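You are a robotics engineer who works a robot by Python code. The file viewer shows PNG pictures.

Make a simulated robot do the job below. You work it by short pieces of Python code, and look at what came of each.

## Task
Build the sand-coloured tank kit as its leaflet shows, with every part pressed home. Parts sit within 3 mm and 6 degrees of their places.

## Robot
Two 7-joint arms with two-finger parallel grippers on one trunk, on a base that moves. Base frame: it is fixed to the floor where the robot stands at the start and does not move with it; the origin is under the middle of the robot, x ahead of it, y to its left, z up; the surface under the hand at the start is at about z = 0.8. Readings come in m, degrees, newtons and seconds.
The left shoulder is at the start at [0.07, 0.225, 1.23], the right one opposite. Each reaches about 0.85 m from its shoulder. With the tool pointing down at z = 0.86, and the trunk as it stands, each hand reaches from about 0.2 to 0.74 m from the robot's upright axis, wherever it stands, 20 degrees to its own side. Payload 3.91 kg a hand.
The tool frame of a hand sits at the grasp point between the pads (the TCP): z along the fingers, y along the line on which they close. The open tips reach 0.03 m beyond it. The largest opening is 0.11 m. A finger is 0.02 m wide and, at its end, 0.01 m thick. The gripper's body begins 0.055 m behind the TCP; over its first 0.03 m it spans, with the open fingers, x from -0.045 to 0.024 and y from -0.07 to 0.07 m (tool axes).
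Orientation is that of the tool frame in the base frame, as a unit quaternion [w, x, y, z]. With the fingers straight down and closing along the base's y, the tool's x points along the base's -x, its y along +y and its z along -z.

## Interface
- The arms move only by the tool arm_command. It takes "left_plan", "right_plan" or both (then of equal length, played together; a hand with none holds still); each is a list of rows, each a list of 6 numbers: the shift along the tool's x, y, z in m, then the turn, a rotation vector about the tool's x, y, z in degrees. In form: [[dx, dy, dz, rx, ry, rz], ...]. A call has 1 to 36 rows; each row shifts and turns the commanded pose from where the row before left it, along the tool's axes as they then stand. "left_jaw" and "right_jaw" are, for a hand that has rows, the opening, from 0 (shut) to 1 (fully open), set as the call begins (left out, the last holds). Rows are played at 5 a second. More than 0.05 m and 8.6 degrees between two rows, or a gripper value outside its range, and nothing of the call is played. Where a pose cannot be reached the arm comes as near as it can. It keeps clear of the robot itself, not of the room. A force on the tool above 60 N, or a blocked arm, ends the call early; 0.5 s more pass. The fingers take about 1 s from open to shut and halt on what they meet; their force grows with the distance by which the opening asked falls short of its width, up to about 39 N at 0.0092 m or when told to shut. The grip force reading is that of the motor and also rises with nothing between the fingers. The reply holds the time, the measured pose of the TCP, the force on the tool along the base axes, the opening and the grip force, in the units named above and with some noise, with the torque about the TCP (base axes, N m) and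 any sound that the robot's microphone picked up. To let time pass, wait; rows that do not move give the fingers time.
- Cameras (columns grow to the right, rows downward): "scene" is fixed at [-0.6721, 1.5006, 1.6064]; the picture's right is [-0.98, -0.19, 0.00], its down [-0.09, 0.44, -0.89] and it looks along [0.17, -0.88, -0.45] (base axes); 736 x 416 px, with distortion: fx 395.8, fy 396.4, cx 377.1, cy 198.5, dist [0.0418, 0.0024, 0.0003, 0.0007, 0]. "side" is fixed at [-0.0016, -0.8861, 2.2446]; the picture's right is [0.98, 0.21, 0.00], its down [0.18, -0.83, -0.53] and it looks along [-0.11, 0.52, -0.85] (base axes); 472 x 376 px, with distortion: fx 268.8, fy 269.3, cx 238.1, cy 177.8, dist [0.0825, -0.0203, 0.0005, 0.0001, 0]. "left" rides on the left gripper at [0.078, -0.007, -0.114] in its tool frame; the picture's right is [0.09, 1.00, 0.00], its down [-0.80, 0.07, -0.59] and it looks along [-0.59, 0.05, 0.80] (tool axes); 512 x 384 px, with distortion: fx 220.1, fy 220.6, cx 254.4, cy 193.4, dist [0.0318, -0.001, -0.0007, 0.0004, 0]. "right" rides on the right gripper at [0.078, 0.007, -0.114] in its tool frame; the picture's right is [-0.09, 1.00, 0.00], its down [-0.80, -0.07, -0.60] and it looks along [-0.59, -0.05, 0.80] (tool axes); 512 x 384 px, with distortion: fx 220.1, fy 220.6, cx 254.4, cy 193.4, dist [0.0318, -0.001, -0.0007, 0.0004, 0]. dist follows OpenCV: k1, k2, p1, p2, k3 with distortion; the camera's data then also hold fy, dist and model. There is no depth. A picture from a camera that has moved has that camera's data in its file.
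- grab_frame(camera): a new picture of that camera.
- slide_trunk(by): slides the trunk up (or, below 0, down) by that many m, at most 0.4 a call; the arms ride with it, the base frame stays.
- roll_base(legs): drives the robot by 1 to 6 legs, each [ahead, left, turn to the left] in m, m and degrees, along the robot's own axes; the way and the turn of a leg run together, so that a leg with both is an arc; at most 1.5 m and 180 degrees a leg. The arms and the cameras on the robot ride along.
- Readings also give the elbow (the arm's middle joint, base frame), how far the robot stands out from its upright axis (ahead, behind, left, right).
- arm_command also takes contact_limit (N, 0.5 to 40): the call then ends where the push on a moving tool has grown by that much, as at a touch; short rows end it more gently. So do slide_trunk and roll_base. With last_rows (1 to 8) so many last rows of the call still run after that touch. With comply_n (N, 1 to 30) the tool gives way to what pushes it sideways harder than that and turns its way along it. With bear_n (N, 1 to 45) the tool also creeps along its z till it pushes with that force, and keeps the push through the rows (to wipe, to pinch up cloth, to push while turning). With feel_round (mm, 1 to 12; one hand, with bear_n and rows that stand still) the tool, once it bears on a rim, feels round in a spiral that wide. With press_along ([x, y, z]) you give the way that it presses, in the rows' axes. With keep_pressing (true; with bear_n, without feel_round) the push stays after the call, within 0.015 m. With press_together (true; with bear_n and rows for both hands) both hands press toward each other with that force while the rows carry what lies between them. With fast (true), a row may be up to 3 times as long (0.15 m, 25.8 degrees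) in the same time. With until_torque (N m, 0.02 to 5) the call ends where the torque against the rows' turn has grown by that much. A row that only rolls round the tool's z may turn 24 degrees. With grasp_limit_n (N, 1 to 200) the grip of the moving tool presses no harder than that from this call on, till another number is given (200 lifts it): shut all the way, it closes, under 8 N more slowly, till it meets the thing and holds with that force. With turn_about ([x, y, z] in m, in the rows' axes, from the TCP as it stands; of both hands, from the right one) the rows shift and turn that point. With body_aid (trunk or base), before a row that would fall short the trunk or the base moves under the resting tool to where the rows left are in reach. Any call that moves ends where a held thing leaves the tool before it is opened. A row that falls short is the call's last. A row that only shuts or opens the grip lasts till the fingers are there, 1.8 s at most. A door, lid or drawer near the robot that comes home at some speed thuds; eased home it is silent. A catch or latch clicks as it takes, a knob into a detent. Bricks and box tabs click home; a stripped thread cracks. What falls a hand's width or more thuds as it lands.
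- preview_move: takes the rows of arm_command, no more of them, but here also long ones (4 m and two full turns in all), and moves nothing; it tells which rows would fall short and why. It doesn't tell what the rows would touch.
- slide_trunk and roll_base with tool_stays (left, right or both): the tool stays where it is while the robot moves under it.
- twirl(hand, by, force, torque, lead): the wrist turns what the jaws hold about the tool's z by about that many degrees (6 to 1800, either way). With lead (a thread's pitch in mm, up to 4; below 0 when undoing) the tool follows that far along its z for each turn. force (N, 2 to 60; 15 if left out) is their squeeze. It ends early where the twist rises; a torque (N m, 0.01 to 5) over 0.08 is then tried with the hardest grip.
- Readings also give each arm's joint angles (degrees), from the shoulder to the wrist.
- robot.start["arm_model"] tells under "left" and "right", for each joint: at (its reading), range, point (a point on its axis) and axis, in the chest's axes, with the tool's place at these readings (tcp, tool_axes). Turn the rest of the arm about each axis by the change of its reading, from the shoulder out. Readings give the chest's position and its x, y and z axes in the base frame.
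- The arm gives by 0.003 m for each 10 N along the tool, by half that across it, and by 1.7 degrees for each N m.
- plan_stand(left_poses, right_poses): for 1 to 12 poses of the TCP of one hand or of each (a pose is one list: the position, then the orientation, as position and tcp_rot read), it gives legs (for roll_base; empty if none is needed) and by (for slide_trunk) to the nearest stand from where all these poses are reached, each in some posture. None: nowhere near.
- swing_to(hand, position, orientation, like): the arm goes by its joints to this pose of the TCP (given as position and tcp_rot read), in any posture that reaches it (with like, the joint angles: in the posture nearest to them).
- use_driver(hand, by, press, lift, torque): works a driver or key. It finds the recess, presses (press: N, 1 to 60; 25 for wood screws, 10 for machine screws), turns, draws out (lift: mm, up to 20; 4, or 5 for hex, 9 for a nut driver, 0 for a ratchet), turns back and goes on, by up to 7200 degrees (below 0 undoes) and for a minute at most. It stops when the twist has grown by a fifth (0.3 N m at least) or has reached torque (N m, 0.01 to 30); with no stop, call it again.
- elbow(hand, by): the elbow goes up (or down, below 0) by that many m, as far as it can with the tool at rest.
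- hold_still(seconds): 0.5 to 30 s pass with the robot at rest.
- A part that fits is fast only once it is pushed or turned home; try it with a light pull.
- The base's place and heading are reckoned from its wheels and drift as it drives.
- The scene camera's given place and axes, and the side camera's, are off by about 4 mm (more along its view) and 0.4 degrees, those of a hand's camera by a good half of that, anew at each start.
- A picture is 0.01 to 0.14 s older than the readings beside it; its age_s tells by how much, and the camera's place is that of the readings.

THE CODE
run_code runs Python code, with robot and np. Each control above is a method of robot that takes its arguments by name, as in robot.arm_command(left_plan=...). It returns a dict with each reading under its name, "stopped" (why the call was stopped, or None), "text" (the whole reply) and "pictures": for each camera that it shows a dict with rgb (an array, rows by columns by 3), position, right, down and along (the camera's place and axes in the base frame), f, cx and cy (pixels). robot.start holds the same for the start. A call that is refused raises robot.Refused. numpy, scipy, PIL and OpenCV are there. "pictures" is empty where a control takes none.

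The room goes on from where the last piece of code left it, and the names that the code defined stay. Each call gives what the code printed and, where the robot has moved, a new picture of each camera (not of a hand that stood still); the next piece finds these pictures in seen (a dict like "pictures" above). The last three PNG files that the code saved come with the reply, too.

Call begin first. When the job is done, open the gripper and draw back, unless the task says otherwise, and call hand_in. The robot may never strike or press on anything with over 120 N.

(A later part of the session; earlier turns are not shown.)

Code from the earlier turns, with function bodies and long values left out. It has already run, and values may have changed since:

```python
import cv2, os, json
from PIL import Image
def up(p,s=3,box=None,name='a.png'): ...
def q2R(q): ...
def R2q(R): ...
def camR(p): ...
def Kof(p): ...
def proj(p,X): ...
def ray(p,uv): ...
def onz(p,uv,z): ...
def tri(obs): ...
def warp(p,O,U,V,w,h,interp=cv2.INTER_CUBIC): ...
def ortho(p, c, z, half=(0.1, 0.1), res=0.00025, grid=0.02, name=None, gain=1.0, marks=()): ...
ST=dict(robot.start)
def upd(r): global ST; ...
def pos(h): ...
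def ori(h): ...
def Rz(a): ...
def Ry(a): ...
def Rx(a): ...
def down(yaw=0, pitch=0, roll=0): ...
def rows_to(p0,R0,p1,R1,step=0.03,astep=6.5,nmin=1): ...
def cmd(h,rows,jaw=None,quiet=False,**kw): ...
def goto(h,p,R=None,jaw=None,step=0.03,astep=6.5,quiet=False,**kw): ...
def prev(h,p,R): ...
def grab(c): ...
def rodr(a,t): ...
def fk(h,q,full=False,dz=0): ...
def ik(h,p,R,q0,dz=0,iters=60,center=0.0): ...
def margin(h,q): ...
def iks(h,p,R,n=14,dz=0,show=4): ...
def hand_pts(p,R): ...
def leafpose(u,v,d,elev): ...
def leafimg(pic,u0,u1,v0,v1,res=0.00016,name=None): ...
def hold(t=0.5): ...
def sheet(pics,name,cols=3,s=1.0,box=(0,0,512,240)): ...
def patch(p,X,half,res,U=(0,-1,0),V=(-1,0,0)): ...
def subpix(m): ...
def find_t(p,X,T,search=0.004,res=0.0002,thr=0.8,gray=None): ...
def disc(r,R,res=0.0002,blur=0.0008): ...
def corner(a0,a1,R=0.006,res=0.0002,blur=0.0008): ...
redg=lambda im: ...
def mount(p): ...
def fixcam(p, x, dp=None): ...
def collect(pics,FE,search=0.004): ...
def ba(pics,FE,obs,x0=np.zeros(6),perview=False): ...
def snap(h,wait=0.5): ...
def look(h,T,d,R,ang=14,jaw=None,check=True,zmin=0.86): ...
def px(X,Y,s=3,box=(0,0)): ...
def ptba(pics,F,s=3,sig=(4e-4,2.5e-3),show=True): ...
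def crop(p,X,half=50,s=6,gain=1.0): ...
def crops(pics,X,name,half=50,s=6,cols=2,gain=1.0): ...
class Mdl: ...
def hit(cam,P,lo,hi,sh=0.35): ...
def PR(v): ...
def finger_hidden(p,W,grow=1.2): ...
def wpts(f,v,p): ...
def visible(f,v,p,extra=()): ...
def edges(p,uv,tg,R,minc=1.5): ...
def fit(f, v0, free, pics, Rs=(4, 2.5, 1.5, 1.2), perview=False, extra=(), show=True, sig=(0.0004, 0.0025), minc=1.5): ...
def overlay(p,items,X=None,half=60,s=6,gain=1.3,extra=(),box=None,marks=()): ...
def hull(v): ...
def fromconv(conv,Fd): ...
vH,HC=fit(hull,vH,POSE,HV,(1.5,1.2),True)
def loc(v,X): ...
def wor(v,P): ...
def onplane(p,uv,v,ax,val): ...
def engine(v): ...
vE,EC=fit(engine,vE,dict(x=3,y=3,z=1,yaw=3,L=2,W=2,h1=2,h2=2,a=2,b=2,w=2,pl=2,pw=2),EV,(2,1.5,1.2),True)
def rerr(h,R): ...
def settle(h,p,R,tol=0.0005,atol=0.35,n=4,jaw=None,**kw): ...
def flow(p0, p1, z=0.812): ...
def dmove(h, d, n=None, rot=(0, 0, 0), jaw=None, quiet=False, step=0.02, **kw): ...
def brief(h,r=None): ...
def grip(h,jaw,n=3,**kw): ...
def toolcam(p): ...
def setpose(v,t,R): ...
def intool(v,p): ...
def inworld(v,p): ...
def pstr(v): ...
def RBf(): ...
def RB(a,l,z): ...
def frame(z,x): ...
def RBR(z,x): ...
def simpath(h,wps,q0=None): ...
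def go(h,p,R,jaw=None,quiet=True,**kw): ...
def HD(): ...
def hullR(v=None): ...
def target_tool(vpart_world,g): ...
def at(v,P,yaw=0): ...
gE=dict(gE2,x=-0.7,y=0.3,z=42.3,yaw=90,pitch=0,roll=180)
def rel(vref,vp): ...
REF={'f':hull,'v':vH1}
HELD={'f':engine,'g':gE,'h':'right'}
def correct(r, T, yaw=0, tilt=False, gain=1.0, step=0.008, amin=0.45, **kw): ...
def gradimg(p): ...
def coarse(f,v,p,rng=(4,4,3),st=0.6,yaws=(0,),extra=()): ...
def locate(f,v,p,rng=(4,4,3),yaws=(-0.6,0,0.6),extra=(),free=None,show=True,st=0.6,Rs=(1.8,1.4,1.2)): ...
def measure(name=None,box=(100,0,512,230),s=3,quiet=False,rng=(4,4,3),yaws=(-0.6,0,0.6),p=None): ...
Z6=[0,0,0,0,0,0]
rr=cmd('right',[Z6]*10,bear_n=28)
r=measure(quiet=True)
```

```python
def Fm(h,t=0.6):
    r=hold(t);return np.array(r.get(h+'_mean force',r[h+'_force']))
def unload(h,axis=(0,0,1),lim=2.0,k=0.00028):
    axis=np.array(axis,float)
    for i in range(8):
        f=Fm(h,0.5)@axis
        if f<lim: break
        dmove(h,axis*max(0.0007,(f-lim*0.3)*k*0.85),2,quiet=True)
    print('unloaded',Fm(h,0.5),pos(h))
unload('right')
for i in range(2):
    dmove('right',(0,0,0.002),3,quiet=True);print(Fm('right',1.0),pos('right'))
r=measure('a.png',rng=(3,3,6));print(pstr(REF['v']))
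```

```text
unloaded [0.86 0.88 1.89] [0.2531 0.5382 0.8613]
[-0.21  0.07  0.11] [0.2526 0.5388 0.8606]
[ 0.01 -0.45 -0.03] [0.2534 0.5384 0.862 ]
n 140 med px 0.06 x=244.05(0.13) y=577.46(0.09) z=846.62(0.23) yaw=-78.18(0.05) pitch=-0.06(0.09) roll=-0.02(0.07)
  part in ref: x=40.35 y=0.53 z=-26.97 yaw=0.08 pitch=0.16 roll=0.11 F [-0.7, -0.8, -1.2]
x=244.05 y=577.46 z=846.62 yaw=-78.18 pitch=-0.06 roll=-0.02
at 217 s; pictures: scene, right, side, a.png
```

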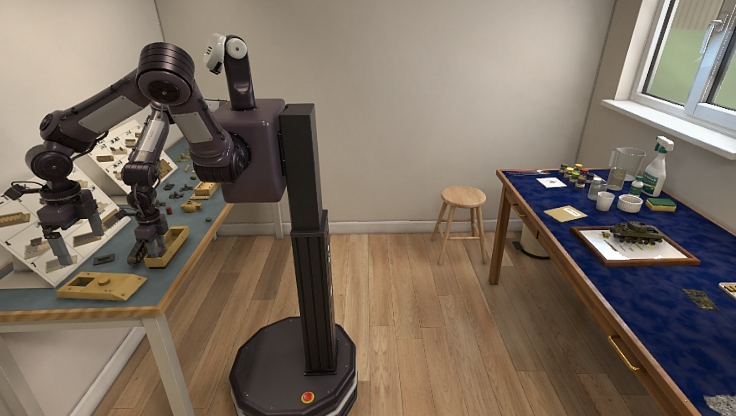

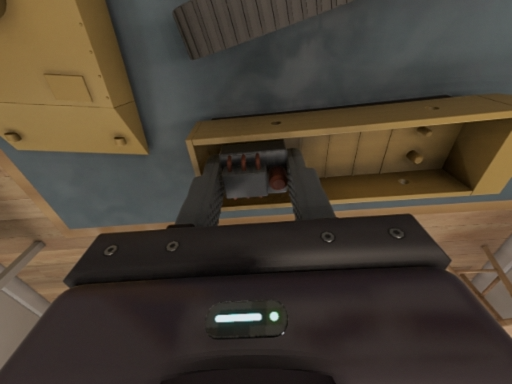

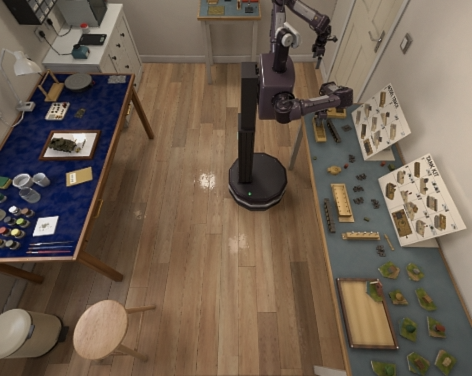

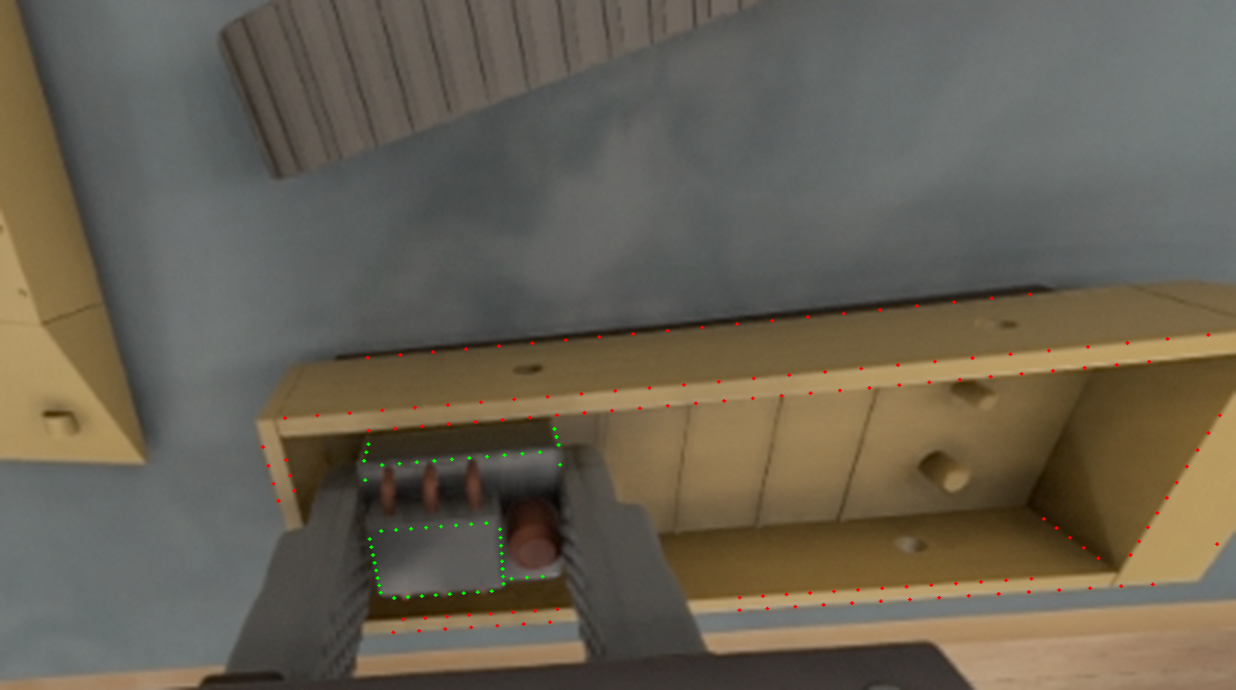

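```python
def zstep(h,d,t=0.6):
    r=cmd(h,[[0,0,d,0,0,0]],quiet=True)
    ex=[l for l in r['text'].split('\n') if 'sound' in l or 'click' in l or 'heard' in l]
    r2=hold(t);ex+=[l for l in r2['text'].split('\n') if 'sound' in l or 'click' in l or 'heard' in l]
    f=np.array(r2.get(h+'_mean force',r2[h+'_force']))
    print(pos(h),f,ST[h+'_moment'],ex);return f
for i in range(16):
    f=zstep('right',0.001)
    if f[2]>36: break
r=measure('a.png',rng=(3,3,3))
```

```text
[0.2535 0.5384 0.862 ] [-0.58  0.12 -0.03] [0.01, 0.01, -0.03] []
[0.253  0.5384 0.8622] [ 0.19  0.21 -0.43] [0.0, -0.01, 0.02] []
[0.252  0.5383 0.8595] [0.17 0.02 0.07] [0.01, 0.04, -0.01] []
[0.252  0.5383 0.8592] [-0.2  -0.05  0.56] [-0.02, -0.02, 0.04] []
[0.252  0.5383 0.8591] [ 0.01 -0.33  4.26] [-0.04, -0.02, -0.02] []
[0.252  0.5383 0.8591] [-0.18 -0.84  7.12] [-0.06, -0.02, -0.01] []
[0.2518 0.5387 0.8591] [ 1.15 -1.89  9.95] [-0.05, 0.06, 0.0] []
[0.2517 0.5387 0.8591] [ 1.71 -1.4  11.95] [-0.1, 0.02, 0.01] []
[0.2517 0.5388 0.8591] [-0.62  0.09 14.49] [-0.12, 0.0, 0.0] []
[0.2516 0.5403 0.86  ] [-0.28 -2.13 16.96] [-0.13, 0.04, 0.02] []
[0.2516 0.5404 0.86  ] [-0.01 -3.13 20.04] [-0.14, 0.03, 0.02] []
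[0.2516 0.5405 0.86  ] [-0.43 -2.38 19.6 ] [-0.14, 0.03, -0.01] []
[0.2517 0.5406 0.86  ] [-0.9  -1.08 21.95] [-0.19, 0.04, -0.02] []
[0.2517 0.5406 0.86  ] [-0.82 -1.89 26.54] [-0.18, 0.08, 0.0] []
[0.2517 0.5407 0.8599] [ 0.74 -1.35 29.02] [-0.23, 0.09, 0.0] []
[0.2516 0.5408 0.8599] [ 0.84 -2.31 31.36] [-0.2, 0.05, 0.03] []
n 138 med px 0.07 x=242.36(0.13) y=579.78(0.10) z=847.33(0.22) yaw=-78.07(0.05) pitch=-0.10(0.09) roll=0.03(0.07)
  part in ref: x=40.23 y=0.47 z=-29.80 yaw=0.04 pitch=0.18 roll=0.24 F [1.1, -1.3, 30.1]
at 233 s; pictures: scene, right, side, a.png
```

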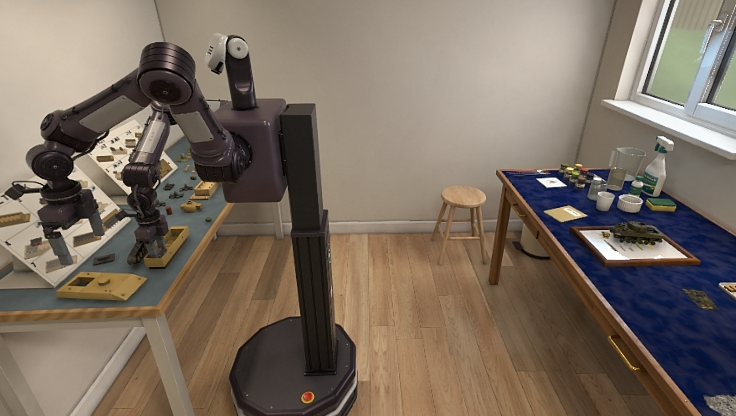

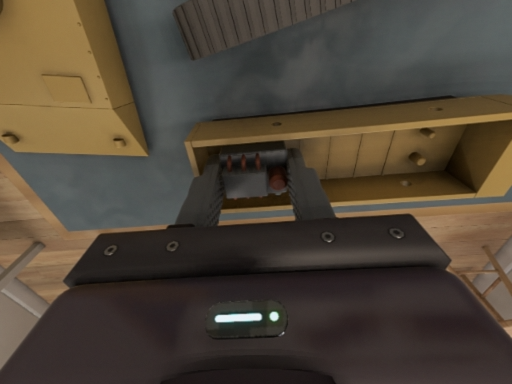

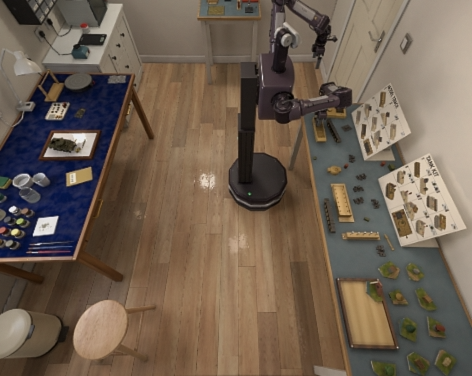

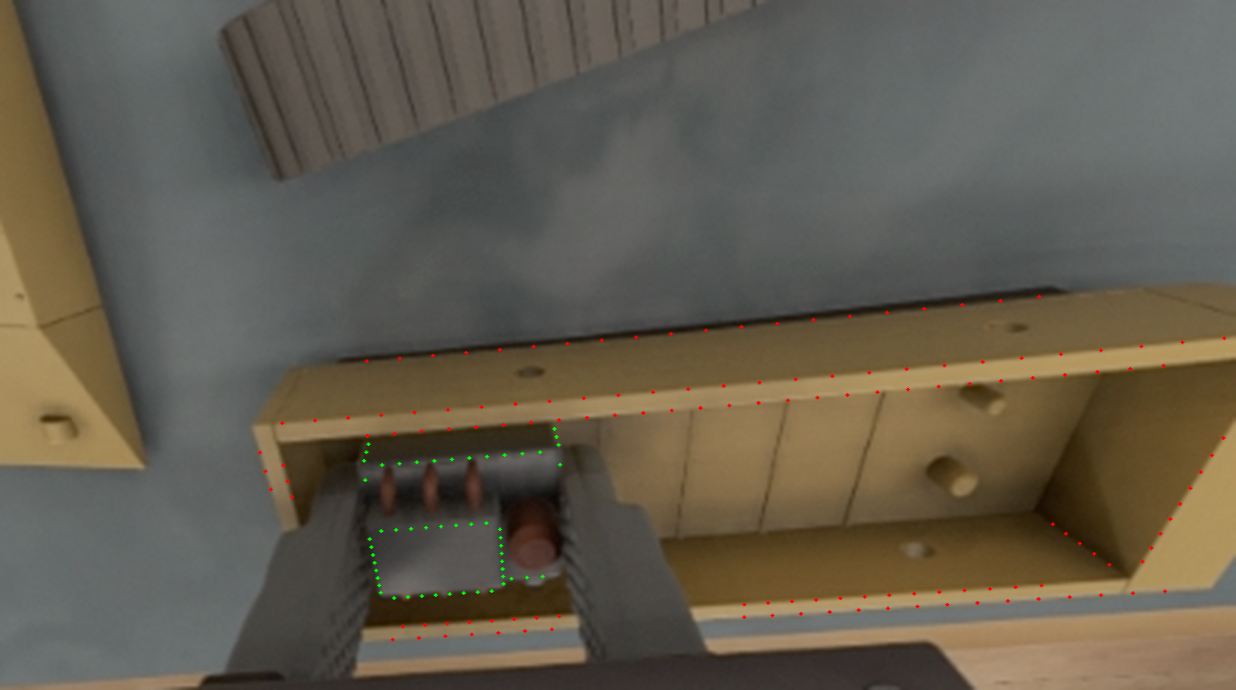

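```python
def hull2(v):
    m=hull(v);W=25;m.rect(4,188,-W,W,-v['D'],[28,12,28,12]);return m
vv,_=fit(hull2,dict(vH),dict(x=1,y=1,z=1,yaw=.5,D=2),HC,(1.5,1.2),False,minc=1.0)
pd=REF['p']
unload('right')
for i in range(5): zstep('right',-0.001)
r=measure('a.png',rng=(3,3,6));print(pstr(REF['v']))
a=pd['rgb'][80:220,150:512];b=REF['p']['rgb'][80:220,150:512]
up(np.vstack([a,b]),4,None,'a.png')
```

```text
n 1332 med px 0.10 x=243.17(0.02) y=577.47(0.02) z=847.12(0.02) yaw=-77.82(0.01) D=31.06(0.06)
unloaded [-0.65  0.64  1.53] [0.252  0.5386 0.8609]
[0.252  0.5384 0.8613] [-0.32 -0.3  -0.64] [-0.01, -0.01, -0.03] []
[0.2524 0.5379 0.8636] [-0.16  0.48 -0.33] [0.04, -0.01, 0.01] []
[0.2538 0.5392 0.8622] [-0.21  0.12 -0.38] [-0.01, 0.03, -0.03] []
[0.2537 0.5392 0.8625] [ 0.2  -0.22 -0.49] [0.02, 0.01, -0.02] []
[0.252  0.5365 0.8645] [ 0.07  0.44 -0.35] [-0.04, 0.0, -0.01] []
n 142 med px 0.07 x=242.65(0.13) y=576.05(0.09) z=846.18(0.23) yaw=-78.16(0.05) pitch=-0.09(0.09) roll=-0.15(0.07)
  part in ref: x=40.80 y=0.40 z=-24.05 yaw=0.17 pitch=0.22 roll=0.14 F [0.4, -0.4, -1.5]
x=242.65 y=576.05 z=846.18 yaw=-78.16 pitch=-0.09 roll=-0.15
at 245 s; pictures: scene, right, side, a.png
```

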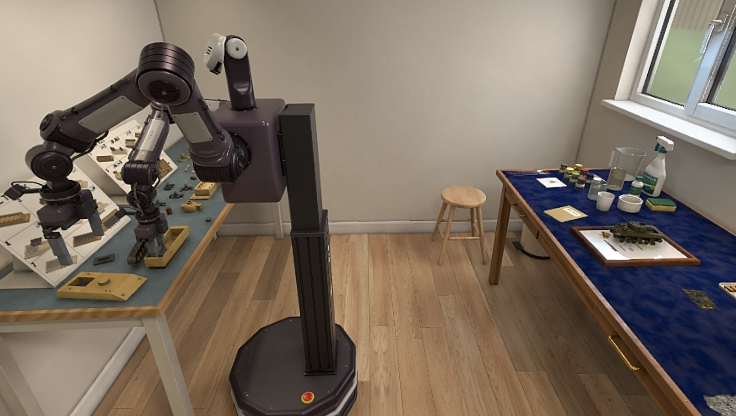

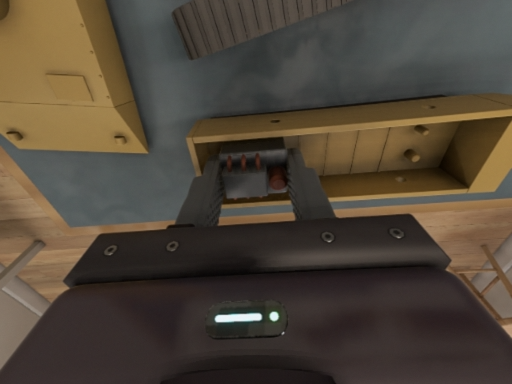

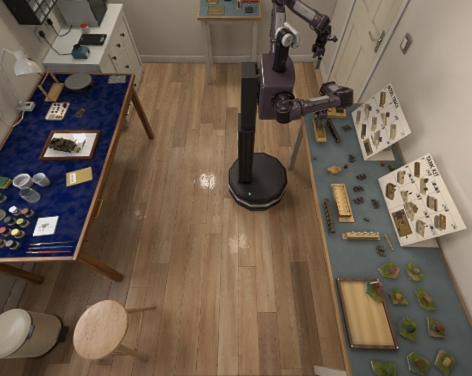

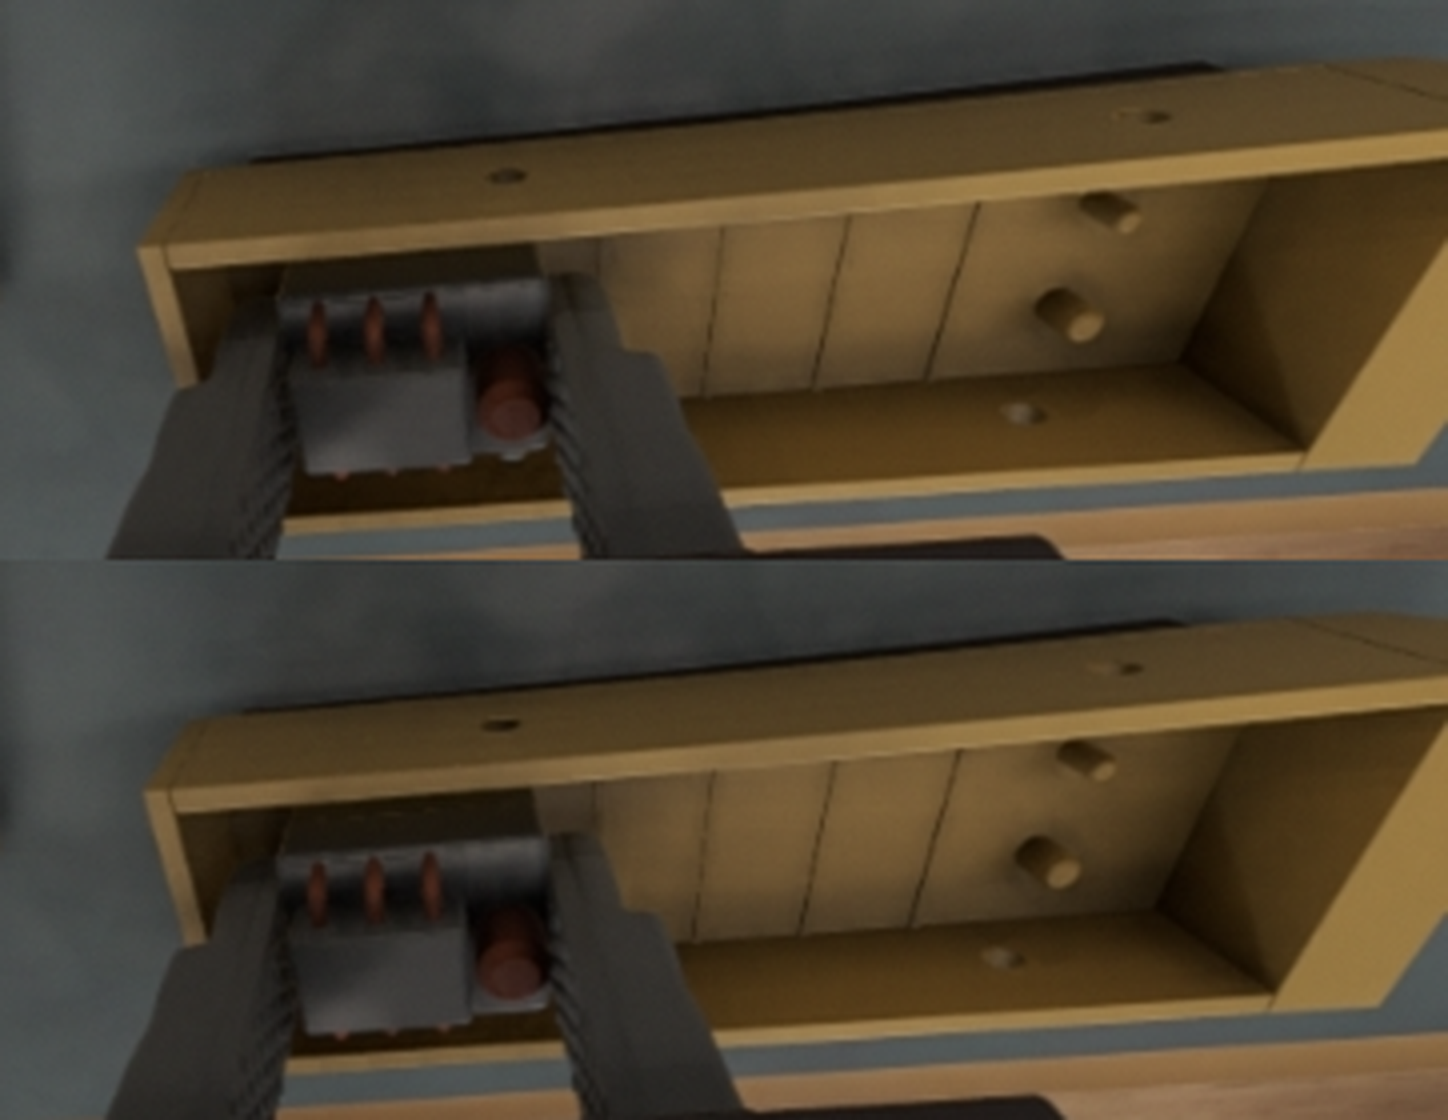

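```python
def avgsnap(h,n=6):
    p=snap(h);ims=[p['rgb'].astype(float)]
    for i in range(n-1): ims.append(grab(h)['rgb'].astype(float))
    p['rgb']=np.round(np.mean(ims,0)).astype(np.uint8);return p
pa=avgsnap('right',4);r=measure(p=pa,rng=(2,2,3));va=dict(REF['v'])
def vview(p,v,c,half=(14,12),res=0.05):
    # picture laid on the upright plane through c that faces the camera
    t,R=PR(v);C=wor(v,c);d=C-p['position'];d[2]=0;d/=np.linalg.norm(d);U=np.cross(d,R[:,2]);V=-R[:,2]
    w=int(2*half[0]/res);h=int(2*half[1]/res)
    im=warp(p,C-U*half[0]*1e-3-V*half[1]*1e-3,U*res*1e-3,V*res*1e-3,w,h);im=np.ascontiguousarray((255*(im/255.)**0.7).astype(np.uint8))
    for z in range(int(c[2]-half[1])+1,int(c[2]+half[1])):
        y=int((c[2]+half[1]-z)/res);cv2.line(im,(w//2-3,y),(w//2+3,y),(0,255,255),1)
        if z%2==0: cv2.putText(im,str(z),(5,y+4),0,0.4,(255,255,0),1)
    return im
sheet([vview(pa,va,(160,-10,-26)),vview(pa,va,(160,10,-26)),vview(HC[5],vH,(160,10,-26)),vview(HC[1],vH,(160,-10,-26))],'a.png',2)
for uv in [(1183,358),(1265,181)]:
    u=px(*uv,4,(150,80));vd=locate(hull,dict(va),pd,show=False)
    print(onplane(pd,u,vd,0,188))
print(onplane(pd,px(930,381,4,(150,80)),vd,1,-25),onplane(pd,px(705,396,4,(150,80)),vd,1,-25))
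```

```text
n 142 med px 0.07 x=242.65(0.13) y=576.06(0.09) z=846.20(0.24) yaw=-78.16(0.05) pitch=-0.09(0.09) roll=-0.15(0.07)
  part in ref: x=40.80 y=0.40 z=-24.06 yaw=0.17 pitch=0.22 roll=0.15 F [-0.2, 0.4, -0.5]
[188.     -24.0391 -30.1517]
[188.      10.4102 -31.5508]
[141.0653 -25.     -30.0427] [ 96.78  -25.    -30.534]
at 245 s; pictures: scene, side, a.png
```

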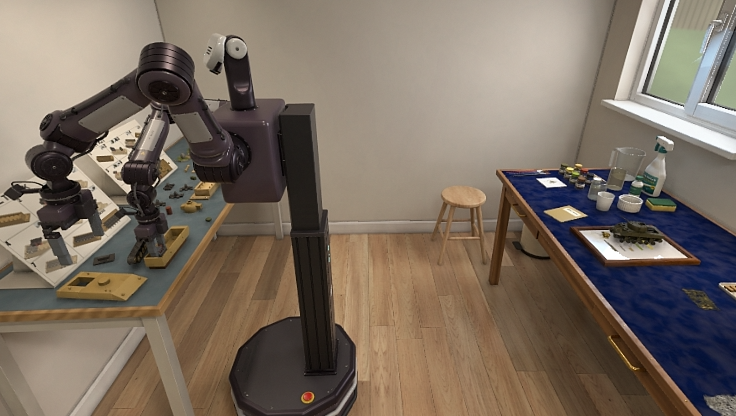

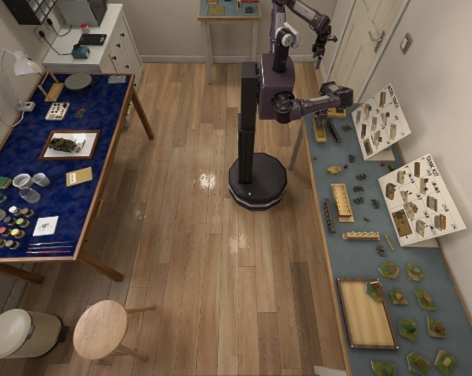

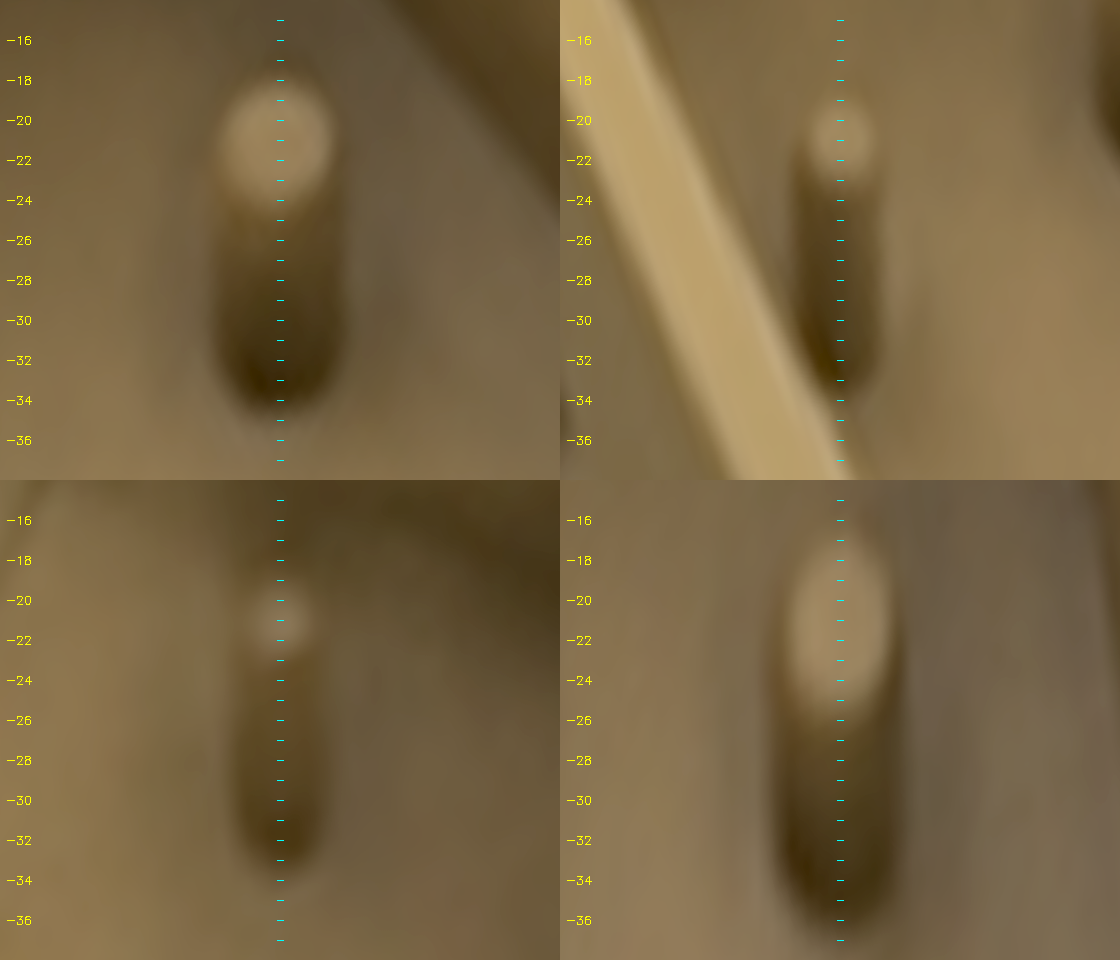

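```python
vH['D']=31;REF['v']['D']=31;gE['z']=43.4;HELD['g']=gE
rr=cmd('right',[Z6]*12,bear_n=20);r=measure(quiet=True)
unload('right',lim=4)
grip('right',0.0475/0.11,5)
hold(1.5)
grip('right',0.0,6,grasp_limit_n=15)
r=measure(quiet=True)
for i in range(5): zstep('right',-0.0012)
r=measure('a.png',rng=(3,3,6));print(pstr(REF['v']))
```

```text
right p=[0.2535 0.5366 0.8577] z=[ 0.004  0.    -1.   ] yaw=191.8 F=[-1.2, -2.7, 20.7] M=[-0.14, 0.05, -0.04] w=0.0427 gf=38.0
  part in ref: x=40.63 y=0.42 z=-30.89 yaw=0.13 pitch=0.15 roll=0.21 F [-1.0, -2.7, 20.5]
unloaded [ 0.14  0.24 -0.32] [0.2537 0.5369 0.8582]
right p=[0.2537 0.5369 0.8575] z=[ 0.002  0.    -1.   ] yaw=191.9 F=[0.0, 1.0, -0.1] M=[0.01, -0.03, 0.02] w=0.0477 gf=0.1
right p=[0.2534 0.5368 0.8579] z=[ 0.004  0.    -1.   ] yaw=191.9 F=[0.3, 0.9, 1.2] M=[0.03, 0.02, 0.01] w=0.0431 gf=13.5
  part in ref: x=40.76 y=0.41 z=-30.74 yaw=0.19 pitch=0.07 roll=0.46 F [-0.3, -0.9, 1.9]
[0.2527 0.5372 0.8617] [-0.05 -0.25  0.1 ] [-0.01, 0.0, -0.02] []
[0.2529 0.5373 0.8616] [-0.11 -0.17  0.04] [0.0, 0.01, 0.04] []
[0.2535 0.5385 0.8633] [-0.11 -0.18 -0.55] [0.03, 0.0, -0.01] []
[0.2529 0.537  0.8635] [ 0.1  -0.16  0.07] [0.02, 0.0, 0.0] []
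[0.2525 0.5377 0.8659] [-0.44  0.46 -0.36] [0.0, 0.0, 0.0] []
n 143 med px 0.09 x=243.52(0.13) y=577.16(0.09) z=847.06(0.25) yaw=-78.32(0.05) pitch=-0.20(0.10) roll=-0.17(0.07)
  part in ref: x=40.79 y=0.43 z=-24.70 yaw=0.34 pitch=0.05 roll=0.50 F [-1.0, 0.1, -0.2]
x=243.52 y=577.16 z=847.06 yaw=-78.32 pitch=-0.20 roll=-0.17
at 265 s; pictures: scene, side, a.png
```

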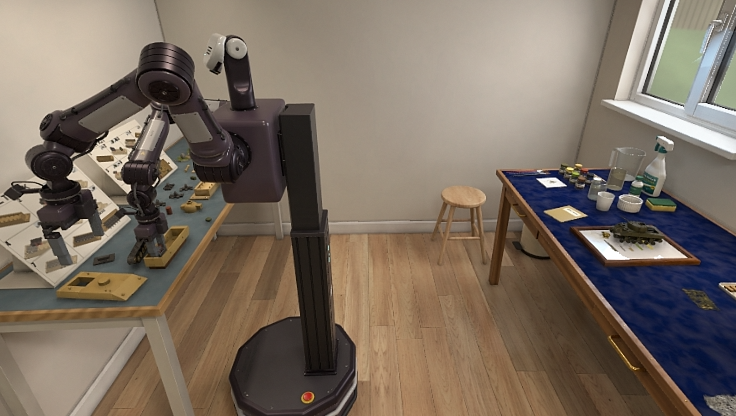

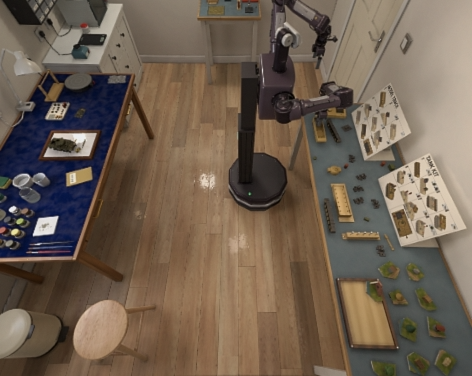

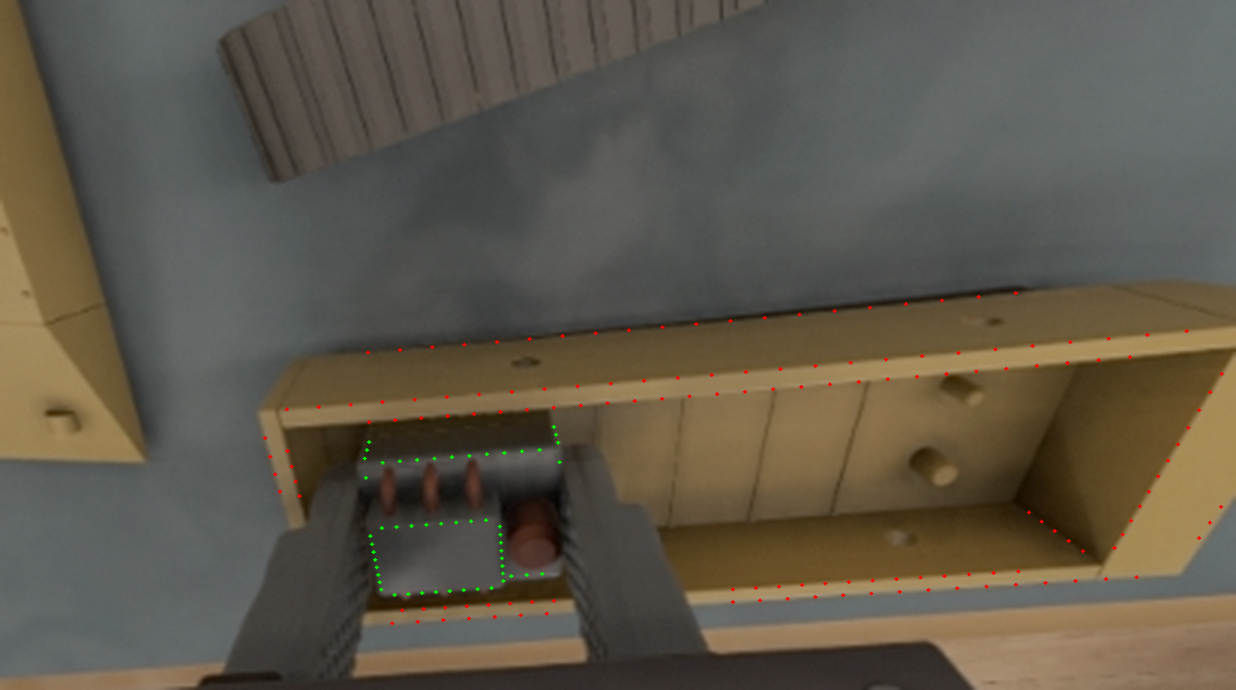

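```python
grip('right',0.0,3,grasp_limit_n=200)
rr=cmd('right',[Z6]*10,bear_n=15)
rr=cmd('right',[Z6]*12,bear_n=40);r=measure(quiet=True)
unload('right',lim=3)
for i in range(3): zstep('right',-0.0012)
r=measure('a.png',rng=(3,3,6));print(pstr(REF['v']))
```

```text
right p=[0.2522 0.5377 0.8658] z=[ 0.003  0.008 -1.   ] yaw=191.8 F=[-0.2, -0.1, -0.4] M=[-0.02, 0.0, -0.01] w=0.0429 gf=37.3
right p=[0.253  0.5382 0.8602] z=[ 0.002  0.002 -1.   ] yaw=191.9 F=[-0.9, -0.9, 15.1] M=[-0.28, 0.13, -0.02] w=0.0429 gf=36.9
right p=[0.2537 0.5388 0.8592] z=[ 0.01   0.005 -1.   ] yaw=191.9 F=[-1.9, -4.3, 39.0] M=[-0.24, 0.06, -0.01] w=0.0429 gf=37.4
  part in ref: x=40.30 y=0.73 z=-31.26 yaw=0.24 pitch=0.39 roll=0.67 F [-1.1, -4.0, 38.8]
unloaded [ 0.08  0.24 -0.3 ] [0.2524 0.5375 0.8597]
[0.2523 0.5375 0.86  ] [-0.06  0.   -0.36] [0.0, 0.01, 0.0] []
[0.2543 0.5357 0.862 ] [-0.02  0.12 -0.25] [-0.02, -0.03, 0.0] []
[0.2541 0.5355 0.8631] [-0.19 -0.04 -0.17] [-0.01, 0.01, -0.01] []
n 140 med px 0.08 x=244.83(0.13) y=574.86(0.09) z=846.93(0.23) yaw=-78.24(0.05) pitch=-0.17(0.09) roll=-0.07(0.07)
  part in ref: x=40.41 y=0.64 z=-27.35 yaw=0.13 pitch=0.48 roll=0.41 F [-0.7, -0.3, -0.1]
x=244.83 y=574.86 z=846.93 yaw=-78.24 pitch=-0.17 roll=-0.07
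at 280 s; pictures: scene, side, a.png
```

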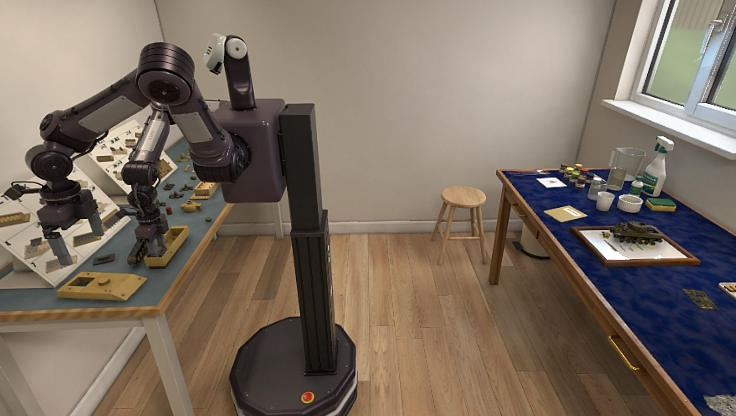

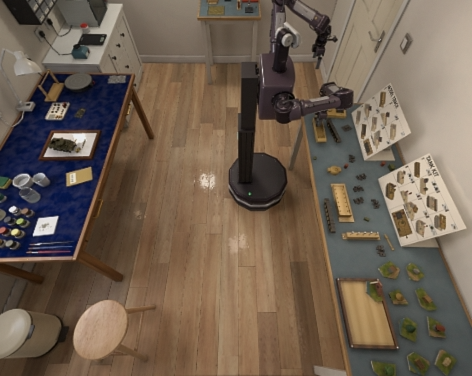

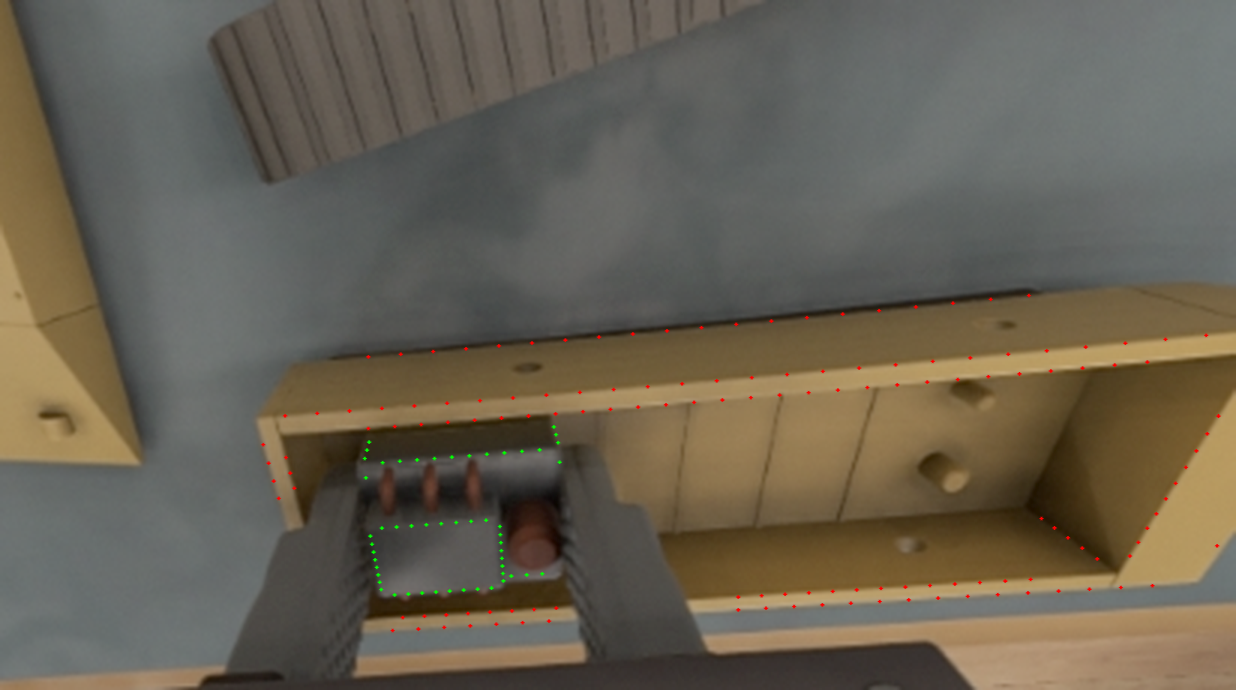

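```python
rr=cmd('right',[Z6]*12,bear_n=15);r=measure(quiet=True)
unload('right',lim=5)
grip('right',0.048/0.11,5)
dmove('right',(0,0,0.03),10,quiet=True);dmove('right',(0,0,0.03),3,quiet=True)
goto('right',pos('right')+[0,0,0.0],jaw=1,quiet=True)
p=look('right',wor(vH,(80,0,-15)),0.21,down(192.5,-8))
vH=locate(hull,dict(REF['v'],pitch=0,roll=0,z=847),p)
ve=locate(engine,dict(vE,**at(vH,(40,0,-31))),p,(1.5,1.5,1.5),extra=[(hull,vH)])
print(pstr(rel(vH,ve)))
Image.fromarray(overlay(p,[(hull,vH),(engine,ve)],box=(60,0,460,200),s=4)).save('a.png')
```

```text
right p=[0.254  0.5374 0.8579] z=[ 0.006  0.005 -1.   ] yaw=192.1 F=[-1.3, -2.3, 14.9] M=[-0.14, -0.05, -0.01] w=0.0429 gf=37.5
  part in ref: x=40.50 y=0.76 z=-31.18 yaw=0.08 pitch=0.41 roll=0.67 F [-1.9, -1.6, 15.8]
unloaded [0.47 0.   4.51] [0.2541 0.5375 0.858 ]
right p=[0.2541 0.5375 0.8576] z=[ 0.006  0.003 -1.   ] yaw=192.1 F=[0.0, -0.6, 0.2] M=[0.02, -0.03, 0.0] w=0.0475 gf=0.0
n 181 med px 0.08 x=244.22(0.06) y=575.81(0.09) z=846.48(0.24) yaw=-78.36(0.02) pitch=-0.20(0.11) roll=0.13(0.15)
n 71 med px 0.35 x=251.70(0.13) y=536.65(0.14) z=814.32(0.51) yaw=-77.79(0.27) pitch=-0.19(0.19) roll=0.00(0.18)
x=39.75 y=-0.64 z=-32.29 yaw=0.56 pitch=0.02 roll=-0.13
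at 294 s; pictures: scene, right, side, a.png
```

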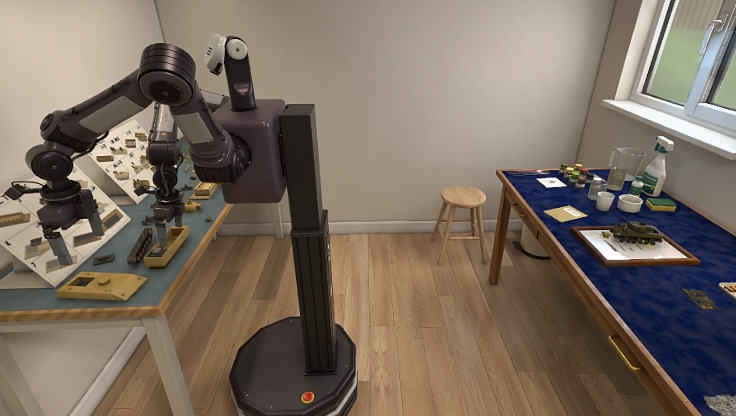

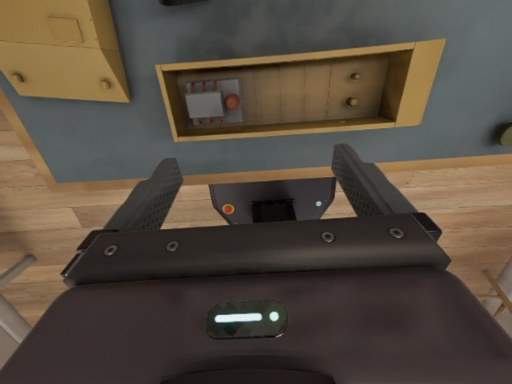

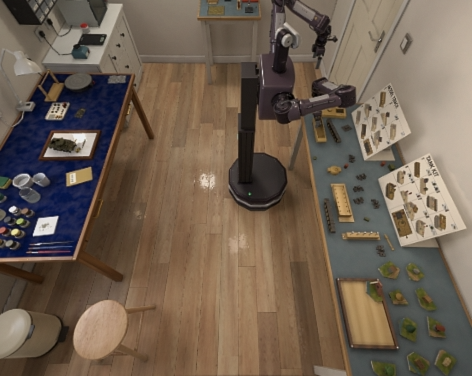

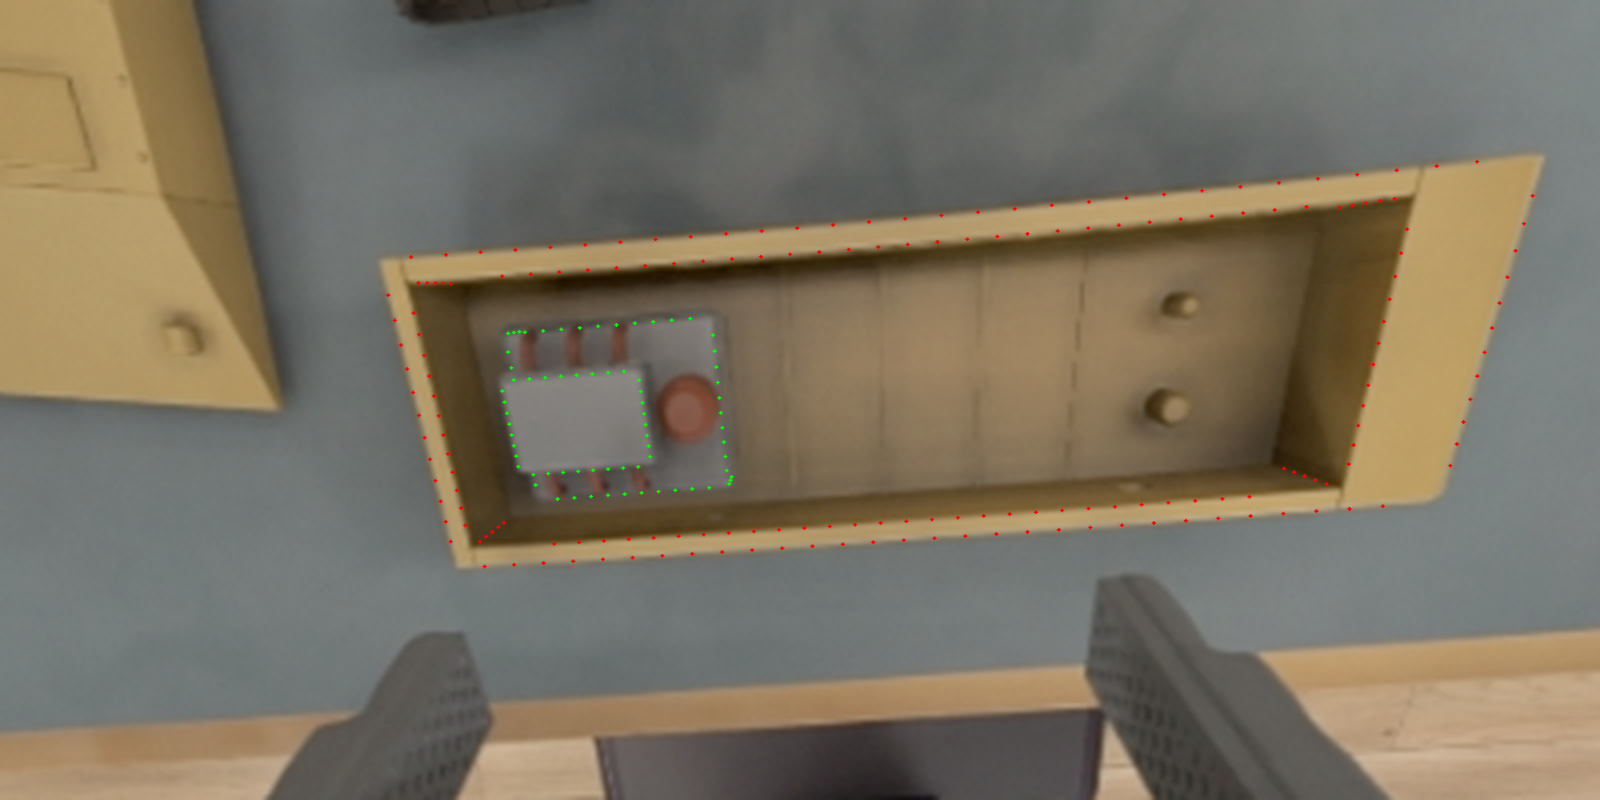

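```python
TY=12.5
def TF(u,v,z): return Rz(TY)@np.array([u,v,z])
def toT(X): return Rz(TY).T@np.array(X)
def drive(legs):
    r=upd(robot.roll_base(legs=legs));print(ST['robot x, y, heading'],toT(RBf()[0]),r.get('stopped'));return r
go('right',RB(0.42,-0.1,1.02),down(HD()+180))
drive([[0.10,-0.17,0]])
BV=[]
BV.append(look('right',TF(0.75,0.095,0.815),0.30,down(TY+180,-55),ang=16))
BV.append(look('right',TF(0.75,0.095,0.815),0.30,down(TY+180,-35),ang=16))
for i,p in enumerate(BV):
    if p is not None: up(p,3,(0,0,512,220),'abc'[i]+'.png')
```

```text
[0.0223, 0.2483, 12.3] [0.0755 0.2376 0.    ] None
at 303 s; pictures: scene, right, left, side, a.png, b.png
```

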